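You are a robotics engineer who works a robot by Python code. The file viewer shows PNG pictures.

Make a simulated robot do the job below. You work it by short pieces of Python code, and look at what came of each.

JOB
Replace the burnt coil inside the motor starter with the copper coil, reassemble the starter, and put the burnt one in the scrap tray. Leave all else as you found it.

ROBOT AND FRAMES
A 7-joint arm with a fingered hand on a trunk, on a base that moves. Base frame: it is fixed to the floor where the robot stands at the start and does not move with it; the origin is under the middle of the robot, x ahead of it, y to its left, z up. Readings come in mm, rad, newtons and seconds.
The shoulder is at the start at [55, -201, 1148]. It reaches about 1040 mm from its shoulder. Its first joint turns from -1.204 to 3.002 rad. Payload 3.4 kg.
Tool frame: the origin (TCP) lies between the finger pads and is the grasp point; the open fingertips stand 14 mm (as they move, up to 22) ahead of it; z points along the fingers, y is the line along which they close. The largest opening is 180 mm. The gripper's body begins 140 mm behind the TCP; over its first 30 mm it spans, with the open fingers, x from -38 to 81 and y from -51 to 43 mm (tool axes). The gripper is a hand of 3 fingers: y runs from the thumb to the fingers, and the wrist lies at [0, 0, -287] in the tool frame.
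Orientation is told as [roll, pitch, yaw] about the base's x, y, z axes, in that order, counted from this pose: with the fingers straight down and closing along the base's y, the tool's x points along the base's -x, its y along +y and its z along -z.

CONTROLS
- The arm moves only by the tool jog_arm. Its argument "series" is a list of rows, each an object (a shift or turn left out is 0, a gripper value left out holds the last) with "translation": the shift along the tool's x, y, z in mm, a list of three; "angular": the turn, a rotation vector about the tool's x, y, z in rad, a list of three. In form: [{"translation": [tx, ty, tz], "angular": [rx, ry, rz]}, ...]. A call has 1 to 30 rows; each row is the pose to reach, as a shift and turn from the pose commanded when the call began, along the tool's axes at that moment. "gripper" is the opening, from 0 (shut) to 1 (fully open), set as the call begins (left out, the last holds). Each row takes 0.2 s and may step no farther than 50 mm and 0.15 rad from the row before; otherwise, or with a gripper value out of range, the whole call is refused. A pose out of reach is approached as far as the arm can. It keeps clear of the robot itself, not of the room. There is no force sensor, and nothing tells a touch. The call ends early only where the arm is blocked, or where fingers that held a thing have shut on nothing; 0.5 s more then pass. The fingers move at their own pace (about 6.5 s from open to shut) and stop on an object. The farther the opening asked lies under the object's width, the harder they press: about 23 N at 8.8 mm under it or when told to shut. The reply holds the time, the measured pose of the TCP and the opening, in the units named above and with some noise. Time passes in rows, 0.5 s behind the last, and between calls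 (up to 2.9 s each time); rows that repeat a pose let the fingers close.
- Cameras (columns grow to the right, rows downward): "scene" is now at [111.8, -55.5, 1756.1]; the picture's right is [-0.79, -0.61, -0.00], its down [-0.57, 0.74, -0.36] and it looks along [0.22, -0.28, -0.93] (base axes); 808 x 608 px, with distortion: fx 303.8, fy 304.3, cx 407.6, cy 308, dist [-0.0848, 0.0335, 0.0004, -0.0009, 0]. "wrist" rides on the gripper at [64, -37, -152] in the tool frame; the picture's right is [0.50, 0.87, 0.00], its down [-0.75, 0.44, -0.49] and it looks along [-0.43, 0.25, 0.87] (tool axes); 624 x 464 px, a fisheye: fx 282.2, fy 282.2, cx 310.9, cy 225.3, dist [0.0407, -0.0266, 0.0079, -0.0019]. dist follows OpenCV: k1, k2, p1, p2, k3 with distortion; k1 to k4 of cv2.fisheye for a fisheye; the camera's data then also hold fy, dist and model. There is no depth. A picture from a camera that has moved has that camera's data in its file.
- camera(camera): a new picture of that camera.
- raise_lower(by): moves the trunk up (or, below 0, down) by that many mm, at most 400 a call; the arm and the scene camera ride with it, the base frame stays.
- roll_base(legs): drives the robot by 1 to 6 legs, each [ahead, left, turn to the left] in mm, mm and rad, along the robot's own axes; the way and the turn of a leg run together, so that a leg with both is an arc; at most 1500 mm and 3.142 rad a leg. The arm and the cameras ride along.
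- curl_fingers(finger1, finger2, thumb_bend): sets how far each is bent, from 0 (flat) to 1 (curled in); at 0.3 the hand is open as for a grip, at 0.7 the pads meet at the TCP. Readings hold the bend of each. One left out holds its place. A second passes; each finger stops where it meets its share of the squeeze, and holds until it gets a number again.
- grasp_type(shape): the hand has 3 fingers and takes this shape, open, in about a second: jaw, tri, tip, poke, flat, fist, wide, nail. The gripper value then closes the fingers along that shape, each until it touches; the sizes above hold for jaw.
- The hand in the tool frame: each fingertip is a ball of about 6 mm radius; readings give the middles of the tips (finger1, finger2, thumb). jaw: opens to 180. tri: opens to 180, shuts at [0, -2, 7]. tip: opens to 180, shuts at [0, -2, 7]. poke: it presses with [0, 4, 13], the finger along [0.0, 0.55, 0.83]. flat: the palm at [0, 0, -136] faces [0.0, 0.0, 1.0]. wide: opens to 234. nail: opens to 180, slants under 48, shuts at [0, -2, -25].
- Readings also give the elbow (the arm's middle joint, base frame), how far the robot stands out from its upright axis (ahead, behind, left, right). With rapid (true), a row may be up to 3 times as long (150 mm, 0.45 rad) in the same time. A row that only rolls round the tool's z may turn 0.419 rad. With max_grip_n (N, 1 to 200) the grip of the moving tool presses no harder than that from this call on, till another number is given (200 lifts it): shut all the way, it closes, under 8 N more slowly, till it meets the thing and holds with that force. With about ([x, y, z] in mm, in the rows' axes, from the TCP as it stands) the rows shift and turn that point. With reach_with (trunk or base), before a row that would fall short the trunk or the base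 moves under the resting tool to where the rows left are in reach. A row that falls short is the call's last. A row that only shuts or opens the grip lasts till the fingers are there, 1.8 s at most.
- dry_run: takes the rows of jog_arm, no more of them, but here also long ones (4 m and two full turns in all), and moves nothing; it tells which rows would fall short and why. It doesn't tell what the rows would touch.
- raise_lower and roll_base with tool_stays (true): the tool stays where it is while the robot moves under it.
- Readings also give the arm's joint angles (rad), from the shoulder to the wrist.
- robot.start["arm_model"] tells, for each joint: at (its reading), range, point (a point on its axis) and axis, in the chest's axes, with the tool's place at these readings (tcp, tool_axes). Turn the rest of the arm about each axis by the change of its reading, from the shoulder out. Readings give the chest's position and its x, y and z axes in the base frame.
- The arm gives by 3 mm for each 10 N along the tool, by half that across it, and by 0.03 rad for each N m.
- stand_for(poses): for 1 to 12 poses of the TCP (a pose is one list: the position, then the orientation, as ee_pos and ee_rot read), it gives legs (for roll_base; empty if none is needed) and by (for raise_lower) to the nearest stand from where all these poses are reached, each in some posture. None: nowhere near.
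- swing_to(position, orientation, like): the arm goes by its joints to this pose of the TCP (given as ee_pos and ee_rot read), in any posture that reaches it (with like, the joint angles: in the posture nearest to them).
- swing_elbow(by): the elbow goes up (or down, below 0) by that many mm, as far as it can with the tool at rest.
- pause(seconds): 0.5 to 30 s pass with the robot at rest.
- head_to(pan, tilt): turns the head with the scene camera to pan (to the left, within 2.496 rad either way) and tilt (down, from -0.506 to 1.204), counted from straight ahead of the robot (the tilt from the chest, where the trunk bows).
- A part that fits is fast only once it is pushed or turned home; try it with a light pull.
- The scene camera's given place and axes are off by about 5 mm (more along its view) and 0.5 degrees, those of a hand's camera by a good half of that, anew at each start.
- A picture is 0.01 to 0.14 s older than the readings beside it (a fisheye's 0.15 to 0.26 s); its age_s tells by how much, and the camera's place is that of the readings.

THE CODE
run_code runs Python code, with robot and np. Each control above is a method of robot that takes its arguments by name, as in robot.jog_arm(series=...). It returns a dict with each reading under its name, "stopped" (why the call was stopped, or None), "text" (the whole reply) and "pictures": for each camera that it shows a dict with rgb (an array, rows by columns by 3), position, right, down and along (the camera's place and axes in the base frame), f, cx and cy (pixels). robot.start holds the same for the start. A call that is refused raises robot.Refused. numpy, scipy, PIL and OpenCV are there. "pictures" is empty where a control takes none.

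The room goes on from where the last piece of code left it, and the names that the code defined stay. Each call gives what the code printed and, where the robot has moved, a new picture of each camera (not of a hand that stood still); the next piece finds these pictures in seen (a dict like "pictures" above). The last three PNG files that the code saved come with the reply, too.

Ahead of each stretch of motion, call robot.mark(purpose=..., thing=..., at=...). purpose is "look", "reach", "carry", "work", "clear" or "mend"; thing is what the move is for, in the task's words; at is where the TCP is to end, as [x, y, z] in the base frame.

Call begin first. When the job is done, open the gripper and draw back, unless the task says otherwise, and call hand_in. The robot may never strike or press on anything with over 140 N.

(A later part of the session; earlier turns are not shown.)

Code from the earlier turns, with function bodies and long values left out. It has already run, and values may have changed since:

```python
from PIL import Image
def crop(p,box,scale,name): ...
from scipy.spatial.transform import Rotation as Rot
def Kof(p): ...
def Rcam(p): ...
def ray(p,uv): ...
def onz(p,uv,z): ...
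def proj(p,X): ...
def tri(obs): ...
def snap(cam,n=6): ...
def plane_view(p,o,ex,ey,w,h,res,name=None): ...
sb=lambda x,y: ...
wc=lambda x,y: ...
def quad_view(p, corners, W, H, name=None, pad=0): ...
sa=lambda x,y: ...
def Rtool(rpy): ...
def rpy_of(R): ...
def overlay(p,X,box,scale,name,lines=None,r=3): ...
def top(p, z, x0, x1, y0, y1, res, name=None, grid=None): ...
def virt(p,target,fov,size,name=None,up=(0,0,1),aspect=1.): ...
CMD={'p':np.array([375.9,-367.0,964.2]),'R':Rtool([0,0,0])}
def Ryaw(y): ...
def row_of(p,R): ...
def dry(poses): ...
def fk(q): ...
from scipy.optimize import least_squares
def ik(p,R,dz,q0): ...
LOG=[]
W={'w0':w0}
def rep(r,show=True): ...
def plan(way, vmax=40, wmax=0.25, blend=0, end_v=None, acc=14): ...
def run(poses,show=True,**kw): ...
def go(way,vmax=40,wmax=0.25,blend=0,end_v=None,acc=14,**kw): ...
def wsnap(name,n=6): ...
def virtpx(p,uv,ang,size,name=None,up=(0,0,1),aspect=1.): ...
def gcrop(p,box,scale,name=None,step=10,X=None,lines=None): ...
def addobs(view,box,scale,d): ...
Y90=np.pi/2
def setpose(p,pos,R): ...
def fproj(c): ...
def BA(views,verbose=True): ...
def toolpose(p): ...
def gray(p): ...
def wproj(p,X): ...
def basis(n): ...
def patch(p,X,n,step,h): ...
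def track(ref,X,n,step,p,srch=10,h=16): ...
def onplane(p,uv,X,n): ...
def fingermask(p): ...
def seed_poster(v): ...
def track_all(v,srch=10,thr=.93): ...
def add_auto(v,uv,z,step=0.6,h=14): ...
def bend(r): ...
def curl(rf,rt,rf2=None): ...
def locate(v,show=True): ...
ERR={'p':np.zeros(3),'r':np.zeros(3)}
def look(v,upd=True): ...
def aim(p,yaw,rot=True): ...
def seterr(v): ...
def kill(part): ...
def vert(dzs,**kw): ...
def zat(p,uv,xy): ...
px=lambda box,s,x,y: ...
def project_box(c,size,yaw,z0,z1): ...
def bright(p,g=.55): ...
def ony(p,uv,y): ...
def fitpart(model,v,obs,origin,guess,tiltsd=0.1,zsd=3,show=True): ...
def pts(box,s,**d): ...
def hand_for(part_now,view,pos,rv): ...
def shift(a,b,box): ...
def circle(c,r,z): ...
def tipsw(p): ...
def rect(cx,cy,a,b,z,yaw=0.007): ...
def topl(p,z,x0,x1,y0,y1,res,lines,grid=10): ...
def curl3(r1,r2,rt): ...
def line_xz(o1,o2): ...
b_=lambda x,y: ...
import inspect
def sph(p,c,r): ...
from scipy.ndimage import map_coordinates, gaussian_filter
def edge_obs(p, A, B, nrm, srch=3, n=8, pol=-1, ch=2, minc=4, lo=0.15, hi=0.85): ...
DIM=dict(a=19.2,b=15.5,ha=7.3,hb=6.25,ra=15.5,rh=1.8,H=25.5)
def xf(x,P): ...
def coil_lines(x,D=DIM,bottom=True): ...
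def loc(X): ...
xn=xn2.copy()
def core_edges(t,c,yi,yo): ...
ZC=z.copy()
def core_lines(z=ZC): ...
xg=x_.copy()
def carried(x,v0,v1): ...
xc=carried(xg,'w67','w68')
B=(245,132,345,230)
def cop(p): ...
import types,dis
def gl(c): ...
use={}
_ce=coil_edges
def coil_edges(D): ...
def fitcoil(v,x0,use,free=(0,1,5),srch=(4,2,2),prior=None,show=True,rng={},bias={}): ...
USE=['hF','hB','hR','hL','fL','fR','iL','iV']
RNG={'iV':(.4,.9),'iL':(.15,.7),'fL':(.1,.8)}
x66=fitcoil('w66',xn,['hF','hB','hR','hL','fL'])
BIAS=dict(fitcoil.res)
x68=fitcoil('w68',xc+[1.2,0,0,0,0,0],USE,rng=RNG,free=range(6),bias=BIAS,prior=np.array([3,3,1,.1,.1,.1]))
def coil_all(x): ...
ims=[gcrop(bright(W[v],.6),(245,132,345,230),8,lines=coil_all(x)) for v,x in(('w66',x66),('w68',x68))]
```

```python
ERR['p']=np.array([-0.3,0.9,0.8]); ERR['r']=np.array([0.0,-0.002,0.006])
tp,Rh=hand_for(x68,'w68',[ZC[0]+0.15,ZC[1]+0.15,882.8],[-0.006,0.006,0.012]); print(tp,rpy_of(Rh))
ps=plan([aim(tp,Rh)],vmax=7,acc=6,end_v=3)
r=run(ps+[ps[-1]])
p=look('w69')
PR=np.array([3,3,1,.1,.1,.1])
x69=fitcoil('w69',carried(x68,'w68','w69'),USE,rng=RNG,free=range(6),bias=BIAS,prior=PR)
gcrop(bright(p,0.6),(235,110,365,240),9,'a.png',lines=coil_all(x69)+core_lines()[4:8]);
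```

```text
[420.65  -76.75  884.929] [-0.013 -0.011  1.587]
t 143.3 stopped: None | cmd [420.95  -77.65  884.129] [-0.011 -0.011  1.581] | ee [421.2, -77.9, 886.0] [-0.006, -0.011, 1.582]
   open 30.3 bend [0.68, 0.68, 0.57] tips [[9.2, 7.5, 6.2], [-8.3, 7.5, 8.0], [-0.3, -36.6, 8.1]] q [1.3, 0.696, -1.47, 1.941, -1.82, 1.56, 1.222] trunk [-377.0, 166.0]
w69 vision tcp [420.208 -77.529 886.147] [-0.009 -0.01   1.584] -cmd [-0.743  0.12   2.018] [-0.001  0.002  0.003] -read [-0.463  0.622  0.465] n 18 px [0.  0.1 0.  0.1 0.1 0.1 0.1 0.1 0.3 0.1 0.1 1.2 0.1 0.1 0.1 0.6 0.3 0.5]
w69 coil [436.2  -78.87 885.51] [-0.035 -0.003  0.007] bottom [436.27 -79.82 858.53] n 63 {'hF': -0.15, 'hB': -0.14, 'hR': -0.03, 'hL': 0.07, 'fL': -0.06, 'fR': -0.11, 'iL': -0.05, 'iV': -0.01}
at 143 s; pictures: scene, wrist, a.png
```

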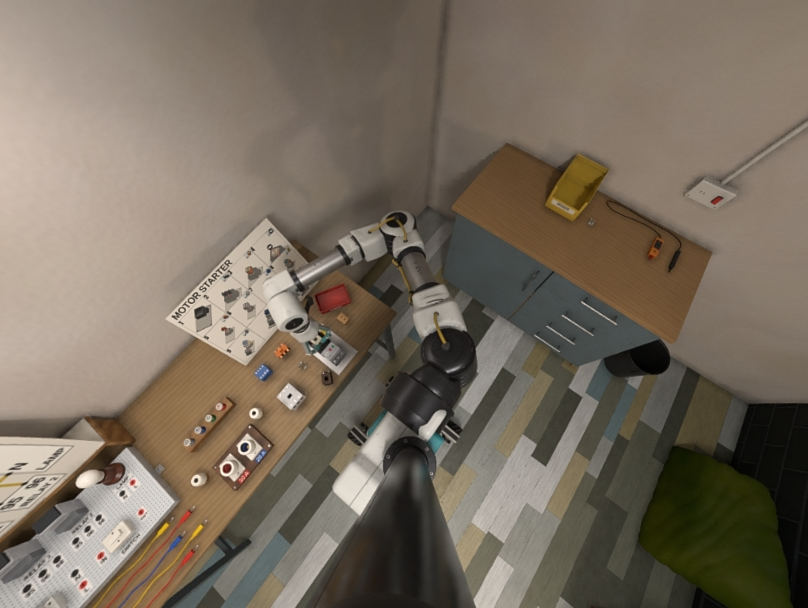

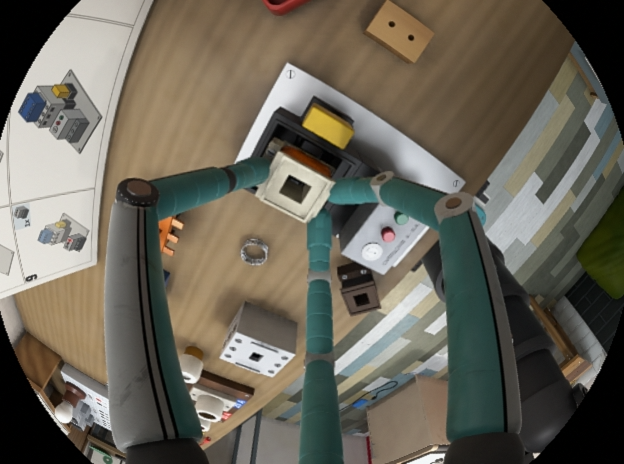

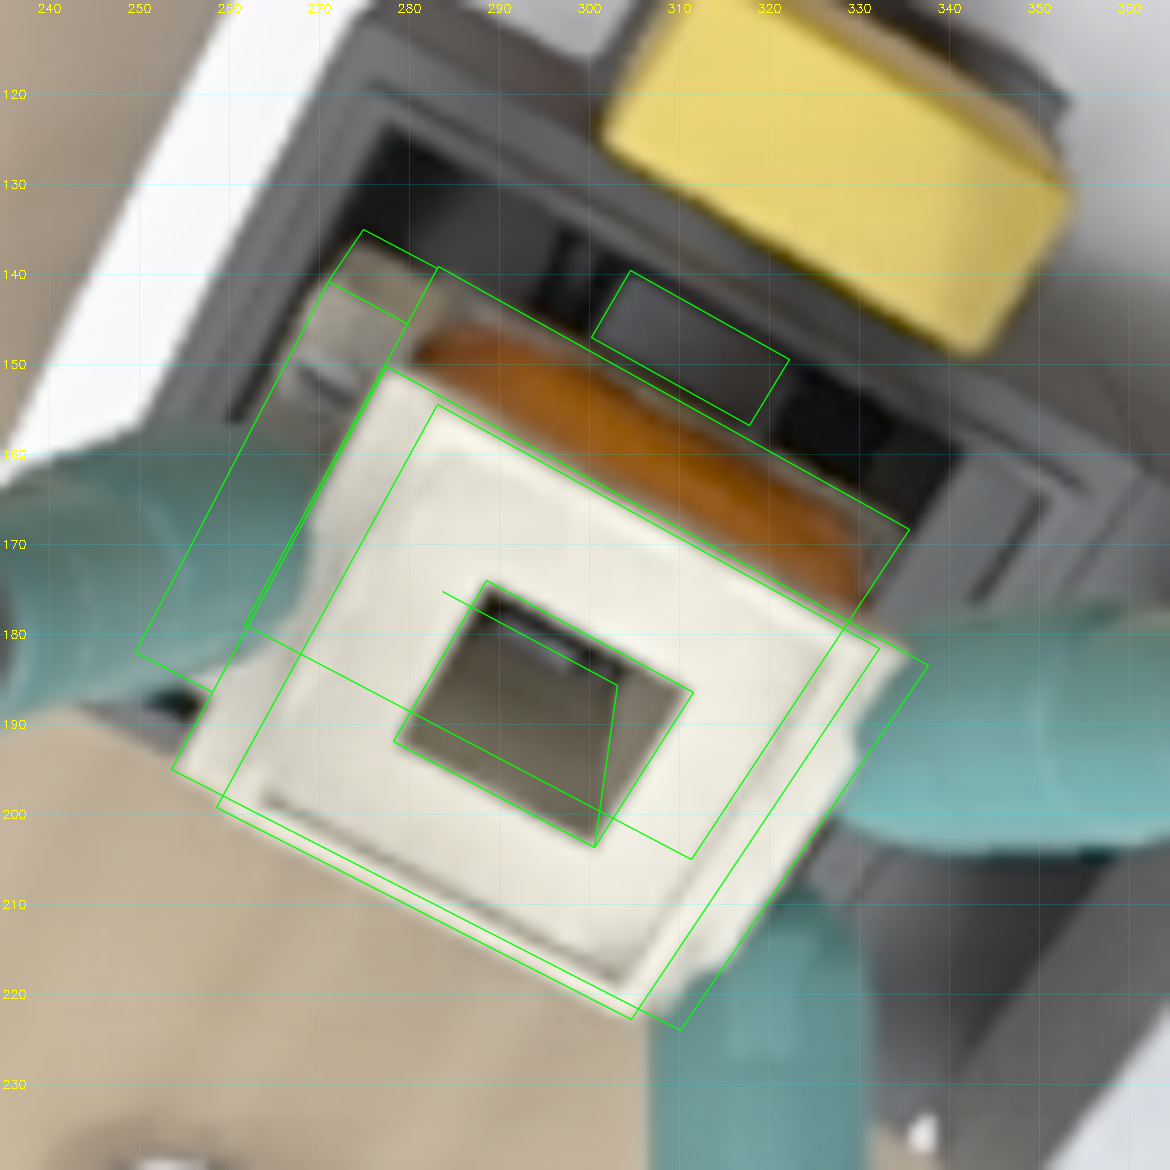

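```python
xc=carried(x68,'w68','w69'); print(xc,xf(xc,(0,0,-27)))
TOPE=['hF','hB','hR','hL','fL','fR']
x69=fitcoil('w69',xc,TOPE,rng=RNG,free=(0,1,5),bias=BIAS)
for i in range(len(LOG)-12,len(LOG)): print(LOG[i][2]['time'],np.round(np.array(LOG[i][2]['ee_pos'])-LOG[i][0],1))
print(len(ps), W['w69'].get('age_s'))
ims=[gcrop(bright(W[v],.6),(245,125,345,230),8,lines=None) for v,x in(('w68',x68),('w69',x69))]
Image.fromarray(np.hstack(ims)).save('a.png')
```

```text
[435.988 -78.26  883.951  -0.007   0.01    0.009] [435.711 -78.444 856.953]
w69 coil [435.99 -78.26 883.95] [-0.007  0.01   0.011] bottom [435.72 -78.44 856.95] n 48 {'hF': -0.03, 'hB': -0.03, 'hR': -0.03, 'hL': 0.01, 'fL': -0.03, 'fR': -0.05}
127.6 [0.4 0.3 1.4]
129.4 [0.4 0.7 2.2]
131.4 [-0.8  0.8  1.5]
133.4 [-0.  -1.3  1.6]
134.4 [-0.1 -1.2  1.6]
135.8 [ 0.6 -1.7  1.1]
136.7 [ 0.4 -1.6  1. ]
137.9 [-0.5 -1.1  1.9]
138.4 [-0.1  0.2  1.3]
139.4 [-0.2  0.3  1.1]
142.2 [-0.9  1.1  2. ]
143.3 [ 0.2 -0.3  1.9]
4 0.215
at 143 s; pictures: a.png
```

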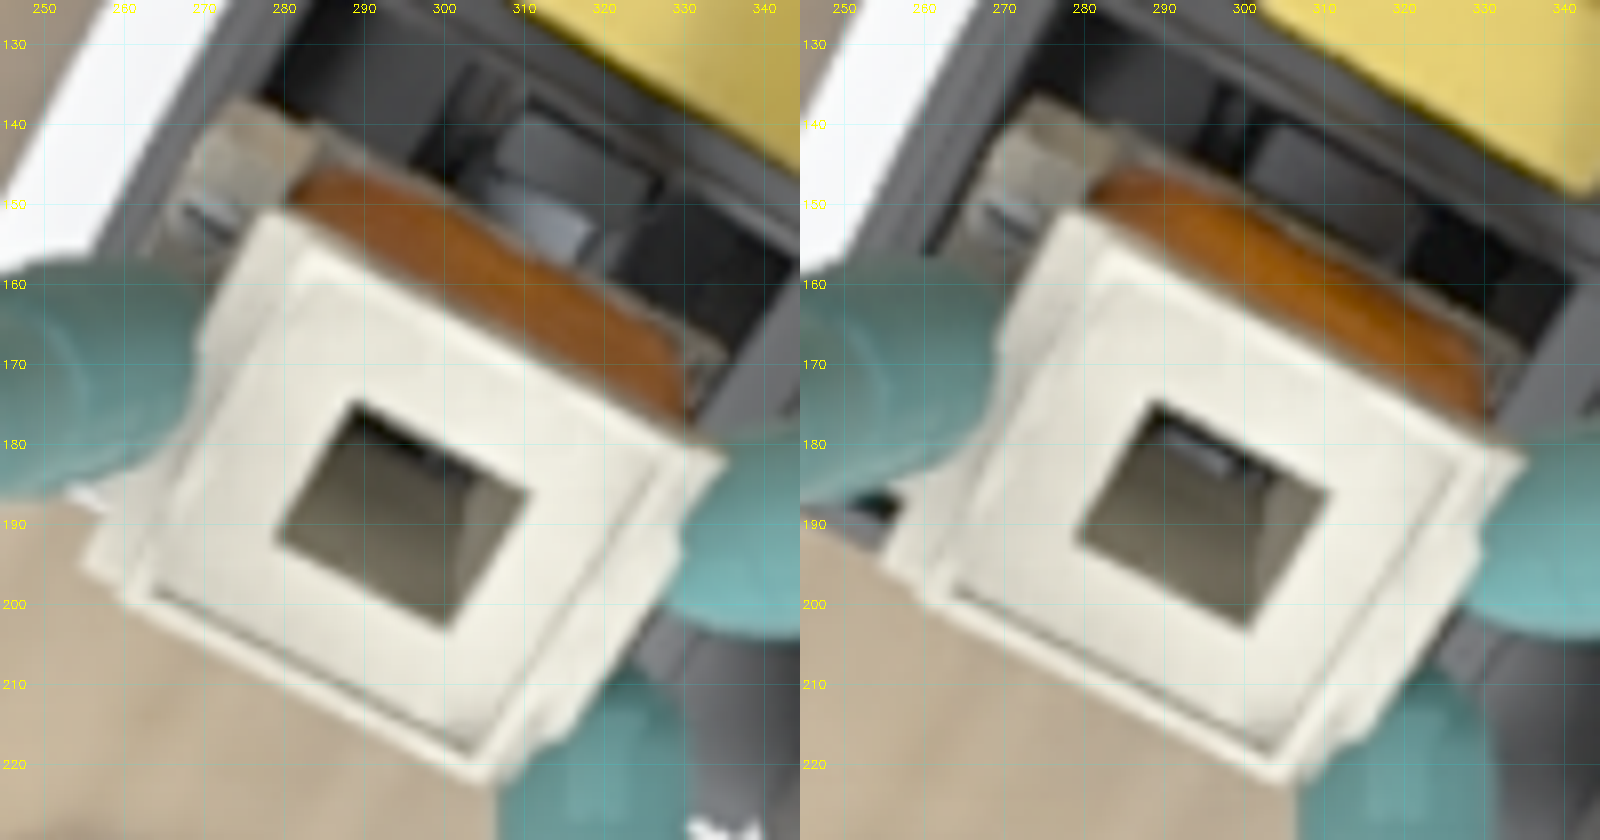

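```python
q=CMD['p']+[0.6,0.85,-1.3]
r=run([(q,CMD['R'])]*3)
p=look('w70')
x70=fitcoil('w70',carried(x68,'w68','w70'),TOPE,rng=RNG,free=(0,1,5),bias=BIAS)
gcrop(bright(p,0.6),(235,110,365,240),9,'a.png',lines=coil_all(x70)+core_lines()[4:8]);
```

```text
t 144.0 stopped: None | cmd [421.55  -76.8   882.829] [-0.011 -0.011  1.581] | ee [421.1, -76.5, 883.3] [-0.008, -0.009, 1.582]
   open 30.3 bend [0.68, 0.68, 0.57] tips [[9.2, 7.5, 6.2], [-8.3, 7.5, 8.0], [-0.3, -36.6, 8.1]] q [1.299, 0.695, -1.47, 1.937, -1.822, 1.557, 1.22] trunk [-377.0, 166.0]
w70 vision tcp [420.475 -77.113 883.579] [-0.009 -0.01   1.584] -cmd [-1.075 -0.313  0.751] [-0.001  0.003  0.003] -read [-0.165 -0.877  0.09 ] n 17 px [0.  0.1 0.1 0.1 0.1 0.1 0.2 0.3 0.1 0.1 1.5 0.1 0.1 0.1 0.6 0.6 0.6]
w70 coil [436.25 -77.84 881.38] [-0.007  0.011  0.011] bottom [435.97 -78.03 854.38] n 48 {'hF': -0.03, 'hB': -0.03, 'hR': -0.02, 'hL': 0.01, 'fL': -0.03, 'fR': -0.06}
at 144 s; pictures: scene, wrist, a.png
```

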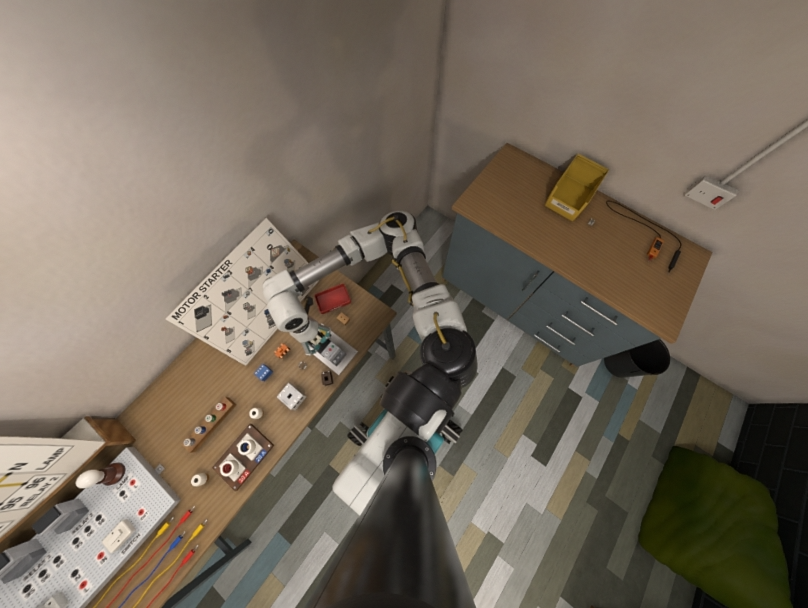

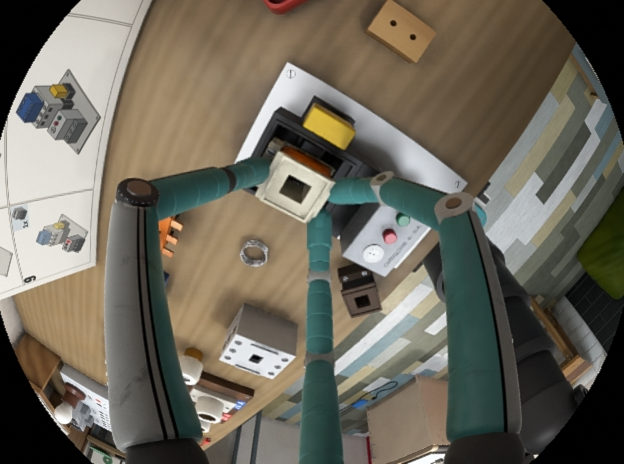

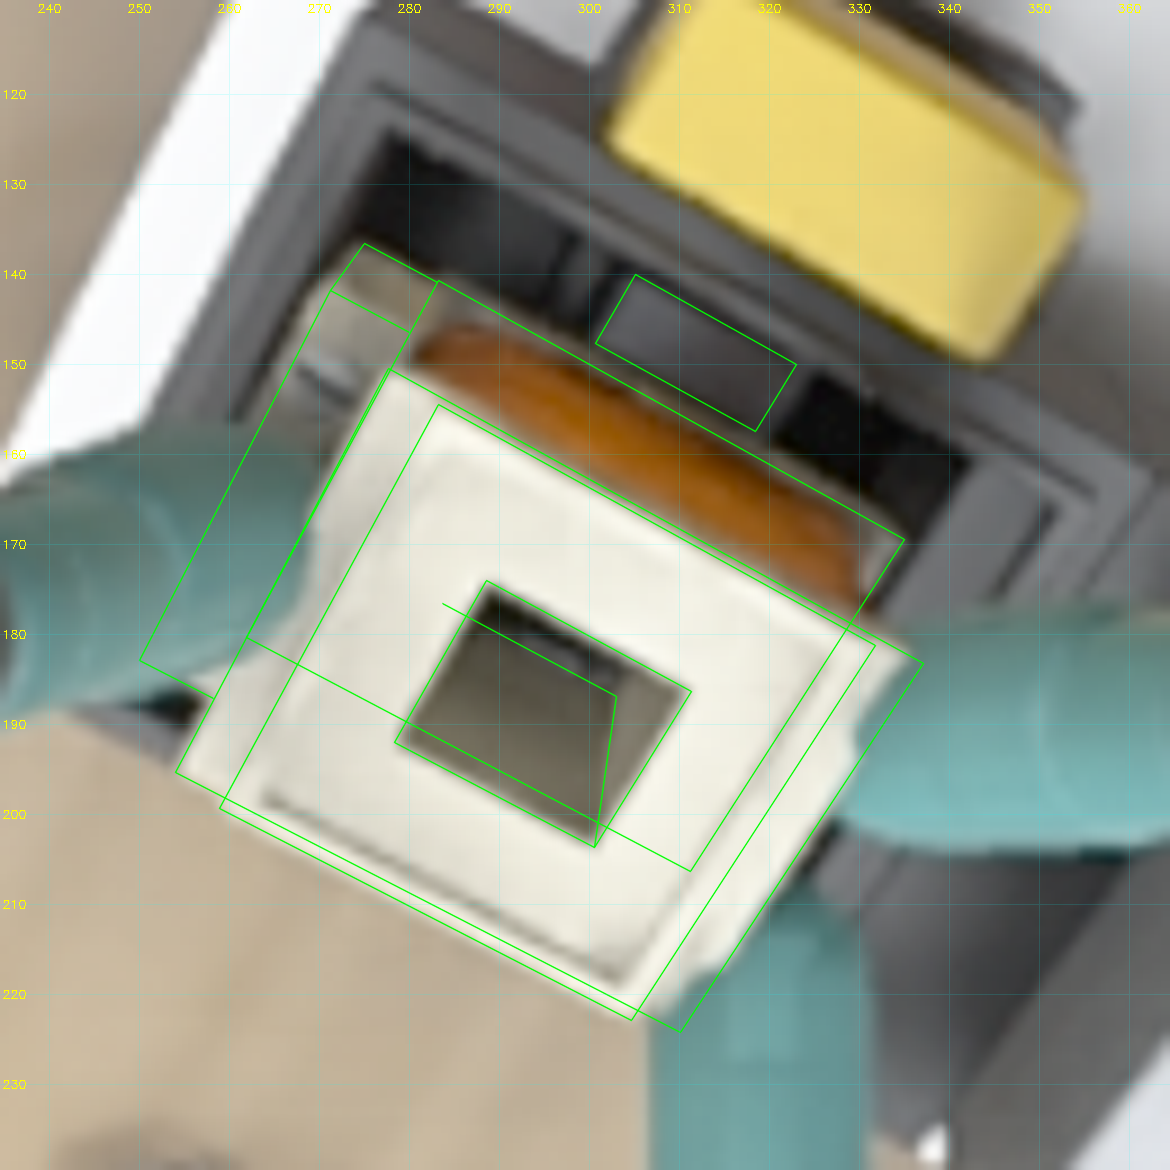

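```python
p0=CMD['p'].copy()
r=run([(p0+[0.3,0.35,d],CMD['R']) for d in(-1,-2.5,-4.5,-6,-6,-6)])
p=look('w71',upd=False)
xc=carried(x68,'w68','w71'); print(xc)
x71=fitcoil('w71',xc,TOPE,rng=RNG,free=(0,1,5),bias=BIAS)
gcrop(bright(p,0.6),(235,110,365,240),9,'a.png',lines=coil_all(xc)+core_lines()[4:8]);
```

```text
t 145.3 stopped: None | cmd [421.85  -76.45  876.829] [-0.011 -0.011  1.581] | ee [421.6, -75.9, 878.3] [-0.009, -0.012, 1.582]
   open 30.1 bend [0.68, 0.68, 0.57] tips [[9.2, 7.5, 6.2], [-8.3, 7.5, 8.0], [-0.3, -36.6, 8.1]] q [1.29, 0.689, -1.475, 1.93, -1.833, 1.55, 1.22] trunk [-377.0, 166.0]
w71 vision tcp [421.081 -76.039 877.116] [-0.008 -0.011  1.584] -cmd [-0.769  0.411  0.287] [-0.001  0.003  0.003] -read [-0.11  -0.266 -0.538] n 14 px [0.1 0.1 0.1 0.1 0.1 0.1 0.2 0.1 0.1 0.  0.1 0.6 0.2 0.5]
[436.861 -76.771 874.91   -0.007   0.011   0.009]
w71 coil [436.95 -76.76 874.91] [-0.007  0.011  0.013] bottom [436.66 -76.94 847.91] n 48 {'hF': -0.04, 'hB': -0.04, 'hR': -0.09, 'hL': -0.07, 'fL': 0.16, 'fR': 0.12}
at 145 s; pictures: scene, wrist, a.png
```

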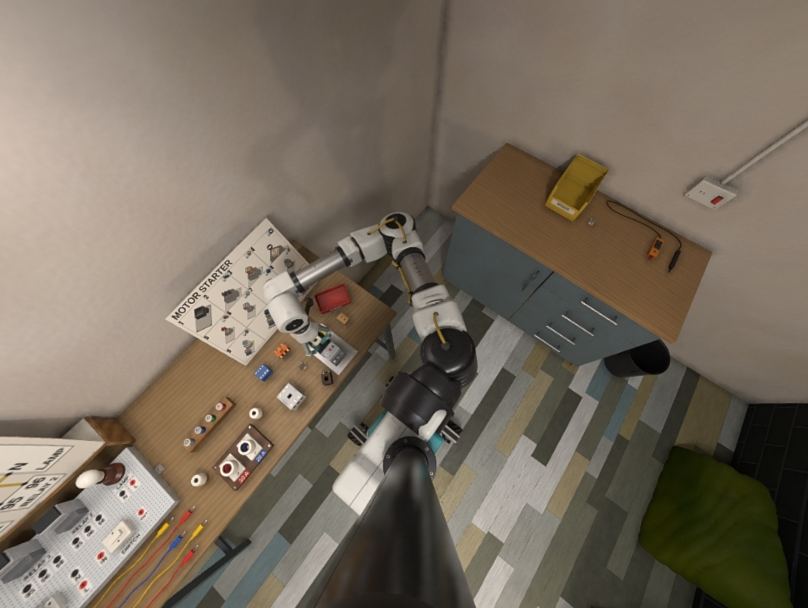

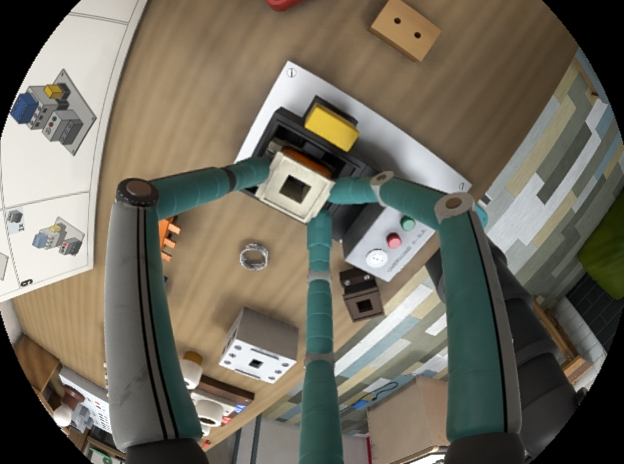

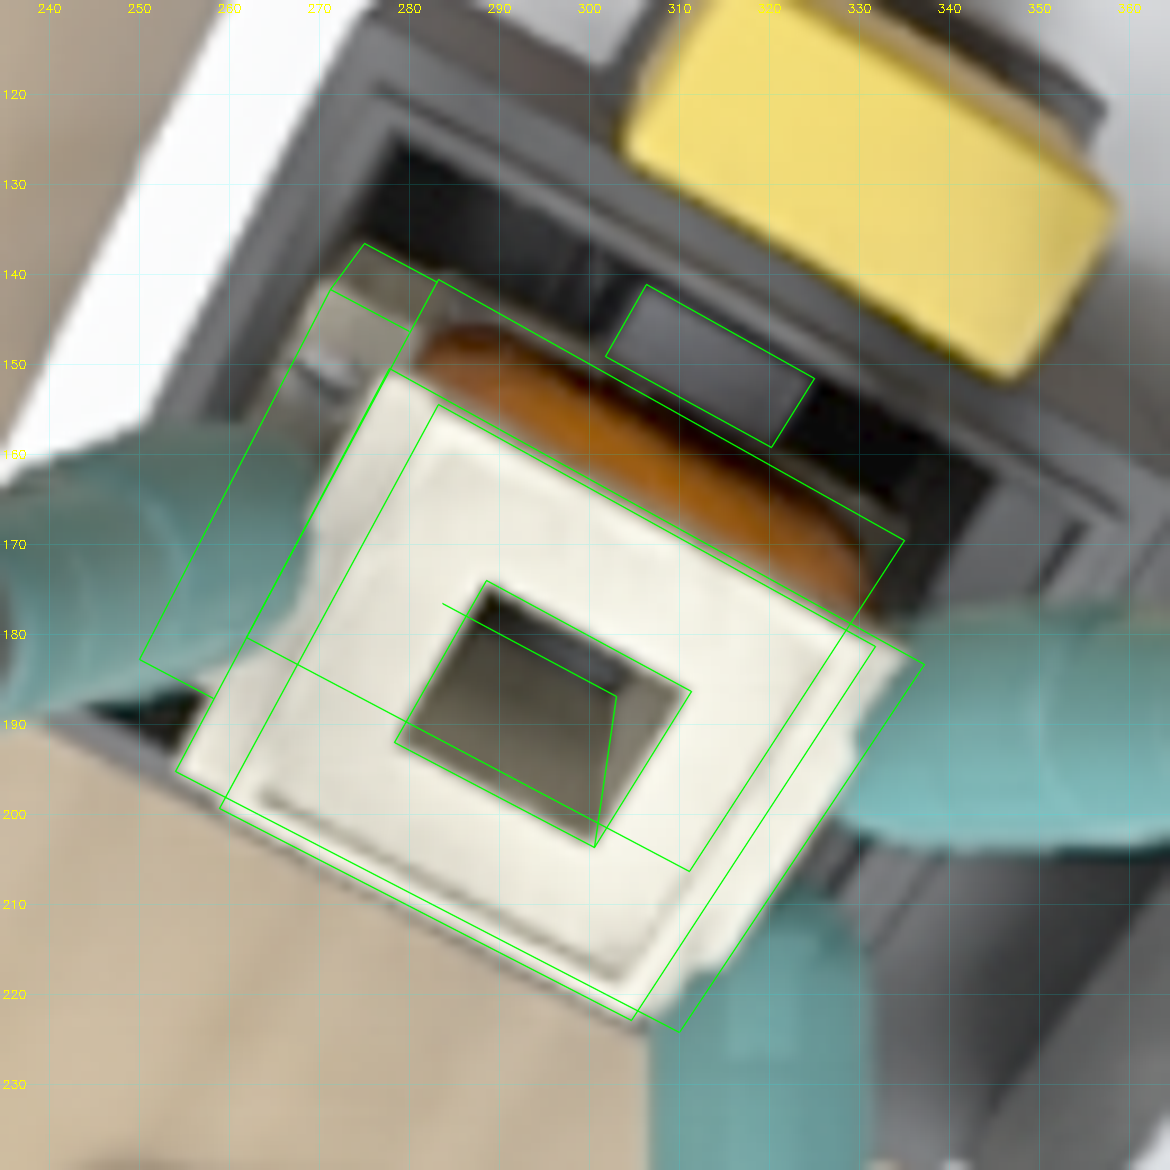

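```python
p0=CMD['p'].copy()
r=run([(p0+[-0.4,-0.7,d],CMD['R']) for d in(-2,-3.3)])
robot.mark(purpose='clear',thing='copper coil',at=[421,-77,874])
r=curl(21,44)
p=look('w72',upd=False)
xs=np.array([436.3,-77.8,864.7,0,0,0.008])
x72=fitcoil('w72',xs,TOPE,rng=RNG,free=(0,1,2,5),bias=BIAS)
gcrop(bright(p,0.6),(235,110,365,240),9,'a.png',lines=coil_all(xs)+core_lines()[4:8]);
```

```text
t 146.3 stopped: None | cmd [421.45  -77.15  873.529] [-0.011 -0.011  1.581] | ee [420.2, -76.8, 874.8] [-0.009, -0.011, 1.584]
   open 30.3 bend [0.68, 0.68, 0.57] tips [[9.2, 7.5, 6.2], [-8.3, 7.5, 8.0], [-0.3, -36.6, 8.1]] q [1.285, 0.691, -1.477, 1.929, -1.836, 1.545, 1.216] trunk [-377.0, 166.0]
t 147.2 stopped: None | cmd [421.45  -77.15  873.529] [-0.011 -0.011  1.581] | ee [420.2, -76.8, 875.1] [-0.009, -0.011, 1.584]
   open 44.7 bend [0.63, 0.63, 0.53] tips [[19.3, 10.7, 7.2], [-19.0, 11.6, 6.4], [0.2, -45.3, 8.0]] q [1.286, 0.691, -1.477, 1.93, -1.836, 1.546, 1.216] trunk [-377.0, 166.0]
w72 vision tcp [420.806 -76.377 874.128] [-0.008 -0.011  1.585] -cmd [-0.644  0.772  0.6  ] [0.    0.003 0.003] -read [ 0.881  0.375 -1.048] n 13 px [0.1 0.1 0.1 0.1 0.1 0.1 0.2 0.3 0.  0.1 0.7 0.4 0.6]
w72 coil [436.55 -78.47 865.13] [0.    0.    0.019] bottom [436.55 -78.47 838.13] n 48 {'hF': -0.05, 'hB': -0.05, 'hR': 0.04, 'hL': -0.11, 'fL': -0.12, 'fR': 0.04}
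at 147 s; pictures: scene, wrist, a.png
```

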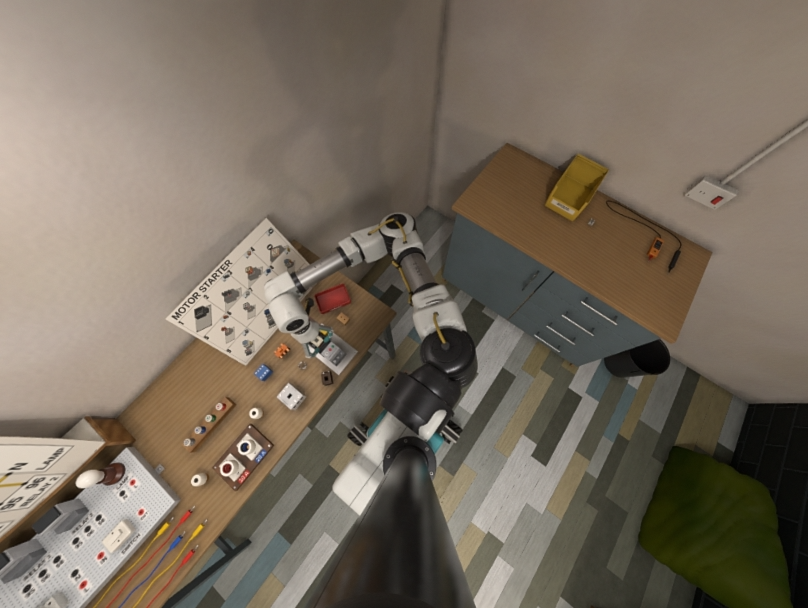

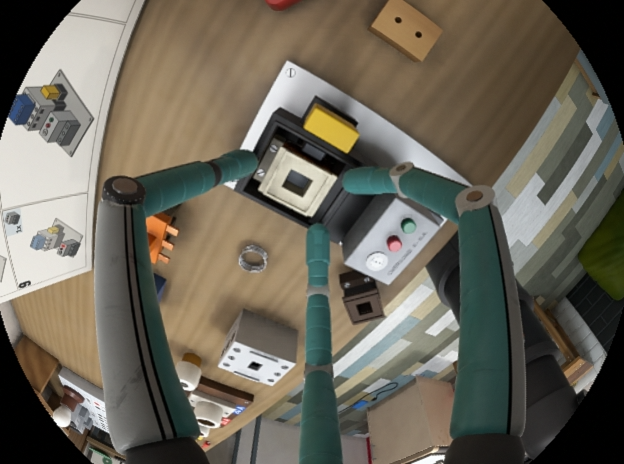

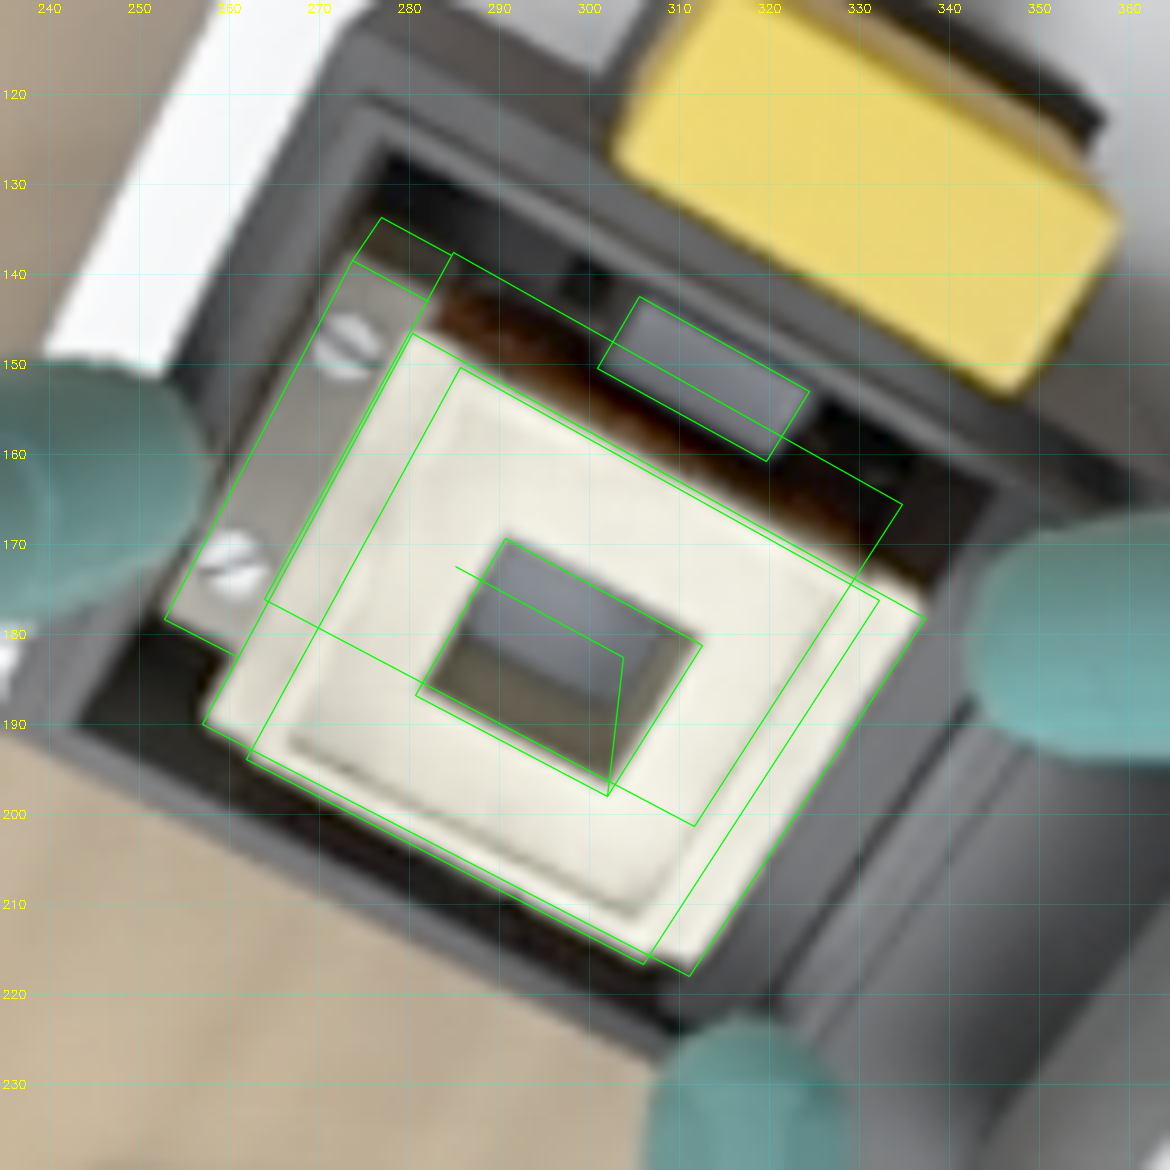

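```python
for i,(p_,R_,r_) in enumerate(LOG):
    if 31<=i<=62:
        t=np.array(r_['fingertips']); print(i,r_['time'],r_.get('shape'),np.round(p_,1),np.round(np.hypot(t[:,0],t[:,1]),1),t[:,2],r_['opening'])
robot.mark(purpose='reach',thing='spring ring',at=[430.5,18.5,835])
ERR['p']=np.array([-0.6,0.7,0.5]); ERR['r']=np.array([0.0,0.0,0.003])
p0=CMD['p'].copy()
ps=plan([(p0+[0,0,20],CMD['R']),aim([430.5,10,892],Y90),aim([430.5,18.5,866],Y90)],vmax=28,blend=14,acc=10,end_v=8)
print(np.round([q for q,_ in ps]))
r=run(ps+[ps[-1]])
p=look('w73')
x73=fitcoil('w73',x72,['hF','hB','hR','hL','fR','fF'],free=(0,1,2,5))
x73=fitcoil('w73',x72,['hF','hB','hR','hL'],free=(0,1,5))
gcrop(bright(p,0.7),(250,0,450,210),5,'a.png',lines=coil_all(x72)+[circle([430.5,18.5],12.5,831)]);
```

```text
31 53.5 fingers [418.8 -81.1 869.5] [23.8 23.6 49.4] [6.4 7.2 6.5] 50.1
32 54.9 fingers [418.8 -81.1 869.5] [18.6 20.5 38.2] [9.2 9.3 7.1] 35.5
33 56.4 fingers [418.8 -81.1 869.5] [15.4 16.6 46.6] [7.2 7.1 7.3] 43.8
34 57.4 fingers [419.1 -81.1 872.5] [17.5 24.8 46.6] [8.2 9.3 7.3] 46.0
35 58.1 fingers [419.1 -81.1 873.5] [19.6 18.2 46.6] [7.6 7.1 7.3] 45.0
36 58.6 fingers [419.1 -81.1 873.5] [19.6 19.1 46.6] [7.6 6.7 7.3] 45.0
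37 59.1 fingers [418.1 -80.8 872.4] [19.6 19.1 46.6] [7.6 6.7 7.3] 45.0
38 60.3 fingers [418.1 -80.8 872.4] [10.7 10.3 34.5] [6.9 6.4 5.5] 25.6
39 61.8 fingers [433.3 -81.  901.3] [11.5 11.  35.7] [7.9 8.7 8.1] 27.9
40 62.7 nail [433.3 -81.  901.3] [95.7 97.1 96.1] [5.6 7.8 7.5] 178.4
41 69.1 nail [433.3 -81.  901.3] [30.1 29.4 28.6] [-25.  -25.1 -24.8] 47.3
42 71.1 nail [436.4 -84.4 848.2] [23.8 23.5 22.7] [-24.8 -24.1 -25.1] 34.3
43 72.0 nail [436.4 -84.8 847.2] [17.6 17.5 16.2] [-26.4 -25.4 -25.5] 22.5
44 73.1 nail [435.4 -78.8 862.2] [17.6 17.6 16.2] [-26.4 -25.6 -25.5] 22.3
45 75.7 nail [429.7  15.2 802.6] [16.5 17.1 16.2] [-25.6 -25.5 -25.5] 22.2
46 76.8 nail [429.7  15.2 803.6] [23.3 23.4 23. ] [-24.5 -24.7 -25.3] 34.6
47 79.4 nail [436.1 -96.  896.6] [23.3 23.4 23. ] [-24.5 -24.7 -25.3] 34.4
48 80.7 fingers [436.1 -96.  896.6] [15.1 14.6 15. ] [-20.6 -20.2 -18.3] 11.1
49 81.3 fingers [436.1 -96.  896.6] [10.1 10.6 10.6] [-18.4 -17.7 -16.9] 4.2
50 82.2 jaw [436.1 -96.  896.6] [94.5 96.5 95.5] [8.1 7.6 7.7] 178.5
51 82.9 jaw [436.4 -96.1 894.5] [95.6 97.1 97.2] [8.4 8.4 7.8] 180.2
52 84.2 fingers [436.4 -96.1 894.5] [31.4 52.9 28.3] [12.3 11.1 11.8] 36.9
53 86.0 fingers [436.5 -96.  872.5] [21.  42.8 19.6] [6.8 8.1 7.8] 19.6
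54 86.3 fingers [436.2 -96.6 872.5] [21.  42.8 19.6] [6.8 8.1 7.8] 19.6
55 87.7 fingers [436.2 -96.6 872.5] [11.  33.3 11.4] [6.8 7.1 7.7] 3.3
56 89.1 fingers [436.2 -96.6 886.5] [11.5 33.8 11. ] [7.8 6.9 7.2] 4.6
57 90.0 fingers [436.2 -95.2 896.4] [11.5 33.8 11. ] [7.8 7.6 7.2] 4.6
58 90.9 nail [436.2 -95.2 896.4] [96.2 96.  94.7] [8.  8.2 7.3] 178.8
59 98.7 nail [436.2 -87.4 866.4] [30.1 29.6 30.6] [-25.3 -25.  -24.5] 47.3
60 100.3 nail [436.  -88.2 839.7] [30.1 29.6 30.6] [-25.3 -25.  -24.5] 47.3
61 102.1 nail [436.  -88.7 839.2] [24.8 25.1 22.9] [-26.1 -24.9 -27.3] 37.4
62 104.7 nail [436.  -88.7 836.2] [29.9 29.6 30.2] [-24.2 -25.4 -24.2] 47.5
[[421. -77. 879.]
 [422. -74. 891.]
 [424. -52. 893.]
 [427. -26. 892.]
 [430.   0. 891.]
 [431.  13. 881.]
 [431.  16. 870.]
 [431.  18. 866.]]
t 149.2 stopped: None | cmd [431.1  17.8 865.5] [0.    0.    1.568] | ee [431.9, 16.4, 866.4] [0.0, 0.005, 1.568]
   open 44.7 bend [0.63, 0.63, 0.53] tips [[19.3, 10.7, 7.2], [-19.0, 11.6, 6.4], [0.2, -45.3, 8.0]] q [1.297, 0.429, -1.501, 1.763, -1.852, 1.571, 1.328] trunk [-377.0, 166.0]
w73 vision tcp [430.187  17.366 867.393] [-0.005  0.003  1.569] -cmd [-0.913 -0.434  1.893] [-0.003 -0.005  0.001] -read [-0.973  0.489  1.061] n 4 px [0.2 0.  0.1 0.2]
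w73 coil [436.51 -78.14 863.37] [0.    0.    0.021] bottom [436.51 -78.14 836.37] n 48 {'hF': 0.07, 'hB': -0.04, 'hR': 0.04, 'hL': 0.11, 'fR': -0.07, 'fF': 0.12}
w73 coil [436.82 -77.69 865.13] [0.    0.    0.021] bottom [436.82 -77.69 838.13] n 32 {'hF': -0.15, 'hB': -0.14, 'hR': -0.06, 'hL': -0.06}
at 149 s; pictures: scene, wrist, a.png
```

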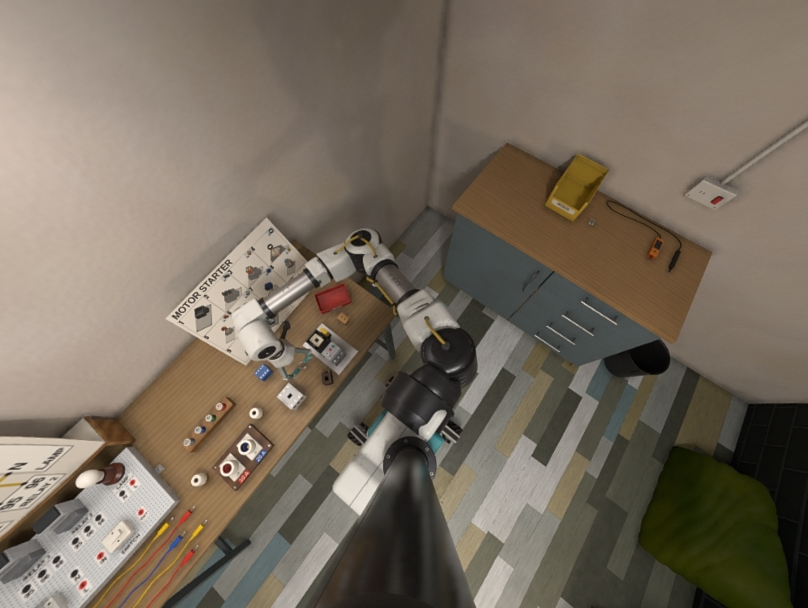

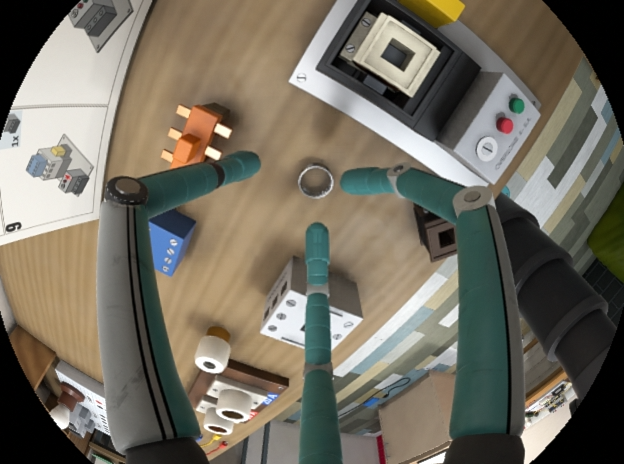

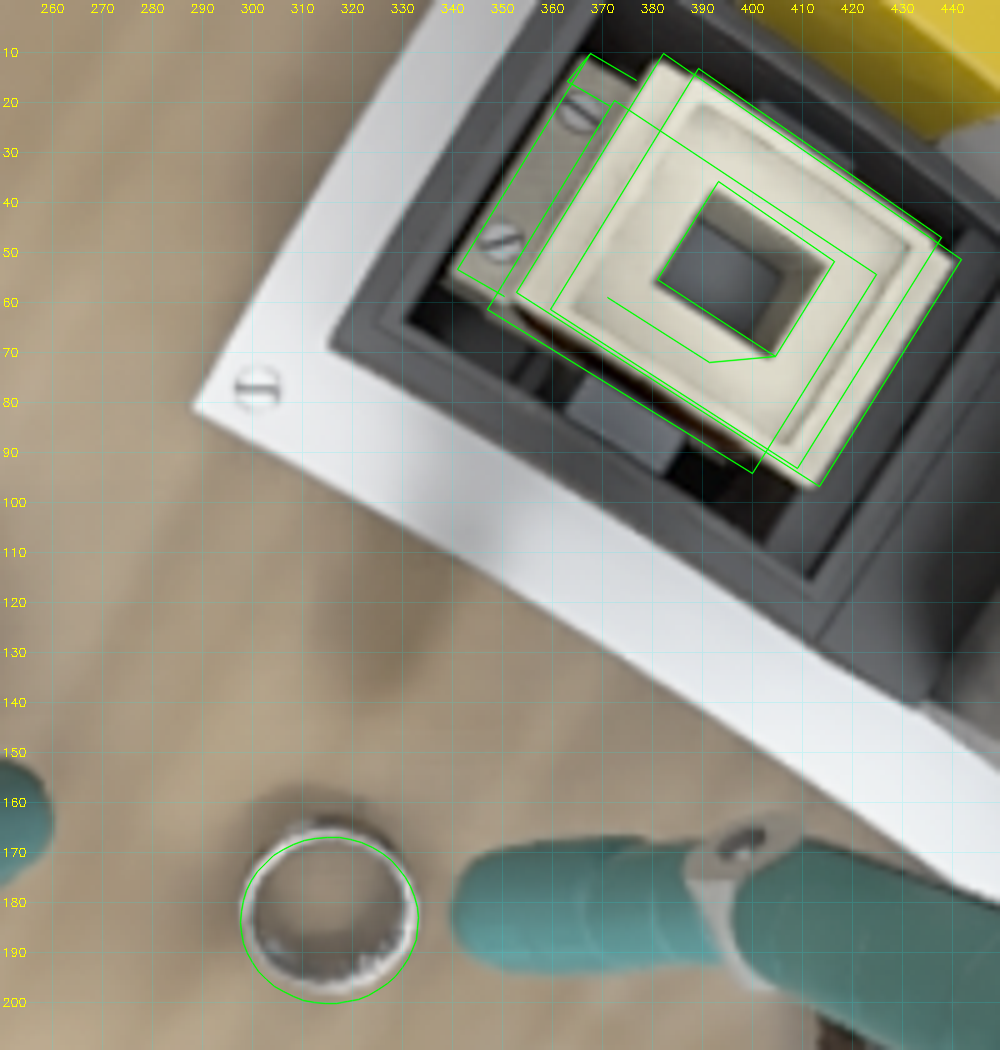

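```python
def fitring(v,c0,z,r=11.5,show=True):
    p=W[v]; g=gaussian_filter(p['rgb'][...,2].astype(float),.6); a=np.linspace(0,2*np.pi,72,endpoint=False); best=None
    for dx in np.arange(-3,3.01,.2):
        for dy in np.arange(-3,3.01,.2):
            u=wproj(p,np.c_[c0[0]+dx+r*np.cos(a),c0[1]+dy+r*np.sin(a),np.full(72,z)]); sc=map_coordinates(g,[u[:,1],u[:,0]],order=1).mean()
            if best is None or sc>best[0]: best=(sc,c0[0]+dx,c0[1]+dy)
    if show: print(v,'ring',np.round(best,2))
    return np.array(best[1:])
for v in('w58','w62','w64','w67','w72','w73'): cs=fitring(v,[430.5,18],830.7)
ERR['p']=np.array([-0.7,-0.2,0.6]); ERR['r']=np.array([0.,-0.003,0.001])
ps=plan([aim([cs[0],cs[1],836.0],Y90)],vmax=10,acc=8,end_v=4)
r=run(ps+[ps[-1]],gripper=0.2,max_grip_n=10)
p=look('w74',upd=False)
cs=fitring('w74',cs,830.7); print(tipsw(p))
gcrop(bright(p,0.8),(250,150,390,260),8,'a.png',lines=[circle(cs,12.5,831)],X=tipsw(p));
```

```text
w58 ring [147.87 430.9   16.4 ]
w62 ring [150.24 430.5   16.2 ]
w64 ring [162.23 432.7   17.2 ]
w67 ring [168.08 433.1   17.  ]
w72 ring [139.74 430.7   16.2 ]
w73 ring [139.19 431.1   17.6 ]
t 150.8 stopped: None | cmd [431.8  17.8 835.4] [0.003 0.    1.57 ] | ee [431.8, 15.7, 836.7] [0.0, 0.004, 1.568]
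   open 35.4 bend [0.62, 0.62, 0.62] tips [[22.1, 12.2, 8.2], [-21.3, 12.9, 8.1], [-0.4, -25.8, 7.3]] q [1.257, 0.428, -1.527, 1.737, -1.894, 1.531, 1.314] trunk [-377.0, 166.0]
w74 vision tcp [431.122  17.485 835.553] [0.    0.002 1.57 ] -cmd [-0.678 -0.315  0.153] [-0.002 -0.003 -0.   ] -read [ 0.237  1.607 -1.059] n 3 px [0.3 0.  0.2]
w74 ring [160.  432.9  16.8]
[[418.034  -6.101 828.256]
 [417.393  40.271 828.25 ]
 [458.637  17.835 829.1  ]]
at 151 s; pictures: scene, wrist, a.png
```

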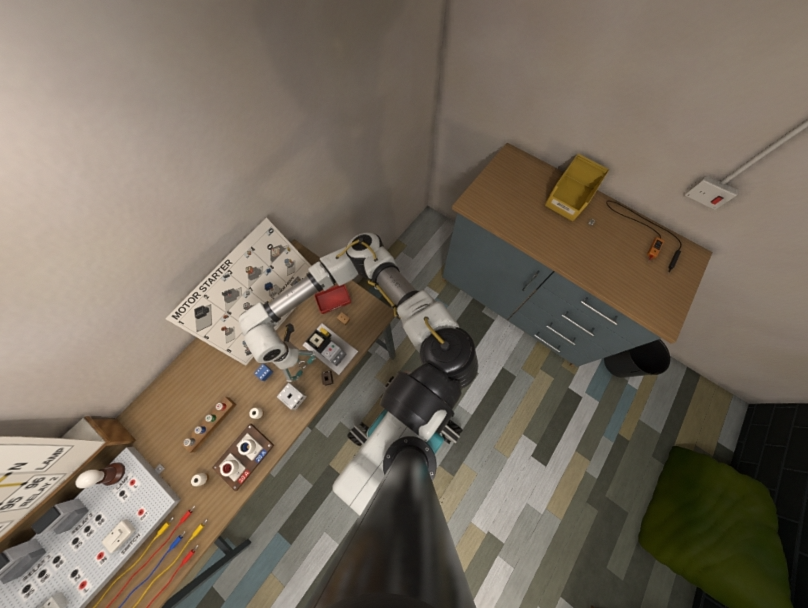

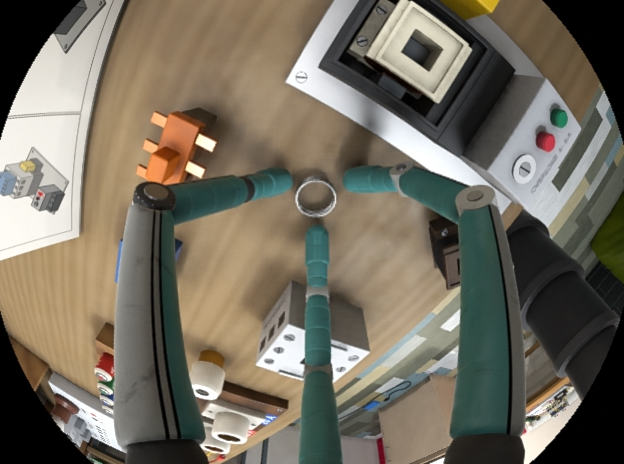

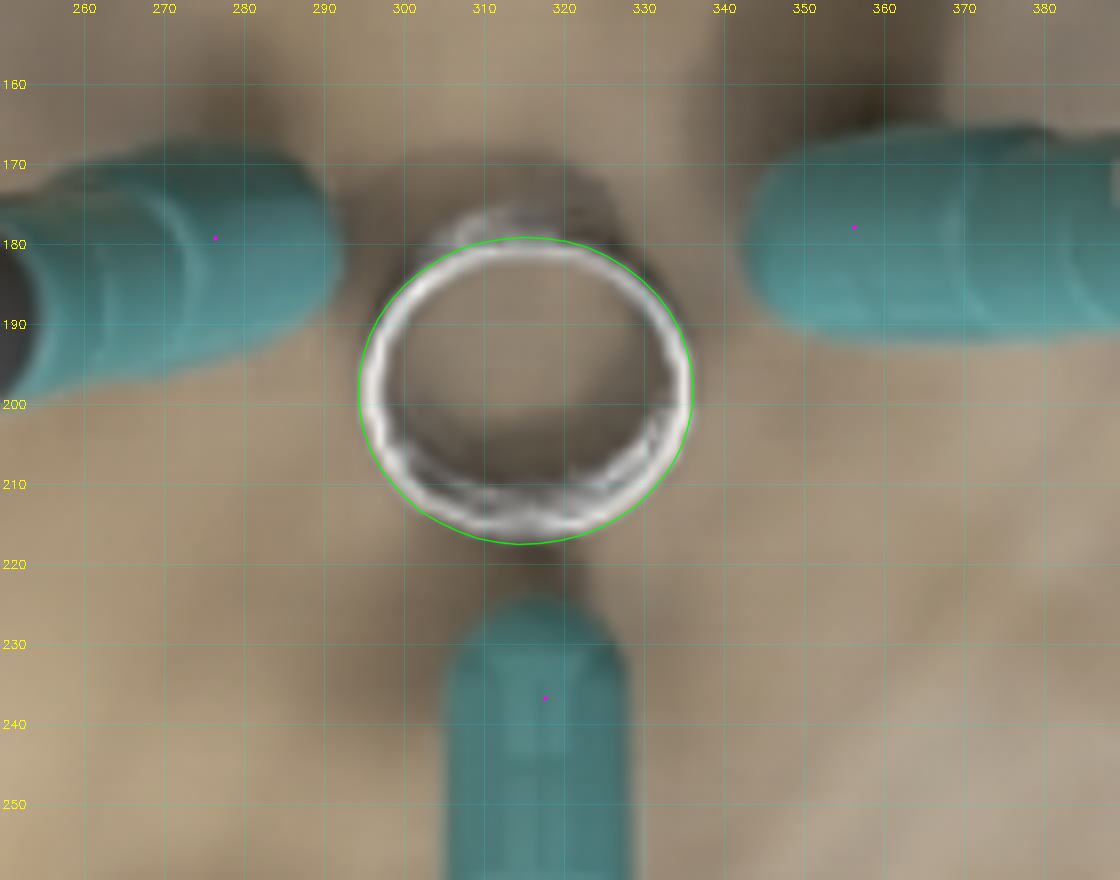

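```python
r=curl(11.5,12)
p=look('w75',upd=False)
cs=fitring('w75',cs,830.7); print(tipsw(p))
gcrop(bright(p,0.8),(250,150,390,260),8,'a.png',lines=[circle(cs,12.5,831)],X=tipsw(p));
```

```text
t 152.2 stopped: None | cmd [431.8  17.8 835.4] [0.003 0.    1.57 ] | ee [431.6, 17.2, 836.6] [0.0, 0.004, 1.568]
   open 13.0 bend [0.65, 0.65, 0.67] tips [[15.1, 9.3, 8.5], [-14.3, 9.1, 7.7], [-0.2, -14.6, 8.3]] q [1.258, 0.426, -1.527, 1.737, -1.894, 1.531, 1.314] trunk [-377.0, 166.0]
w75 vision tcp [430.875  18.405 835.55 ] [-0.004  0.004  1.569] -cmd [-0.925  0.605  0.15 ] [-0.004 -0.007 -0.001] -read [-0.755  1.354 -0.81 ] n 3 px [0.3 0.1 0.1]
w75 ring [135.4 430.7  17.4]
[[420.708   1.815 827.922]
 [420.978  34.188 828.606]
 [447.217  18.542 828.156]]
at 152 s; pictures: scene, wrist, a.png
```

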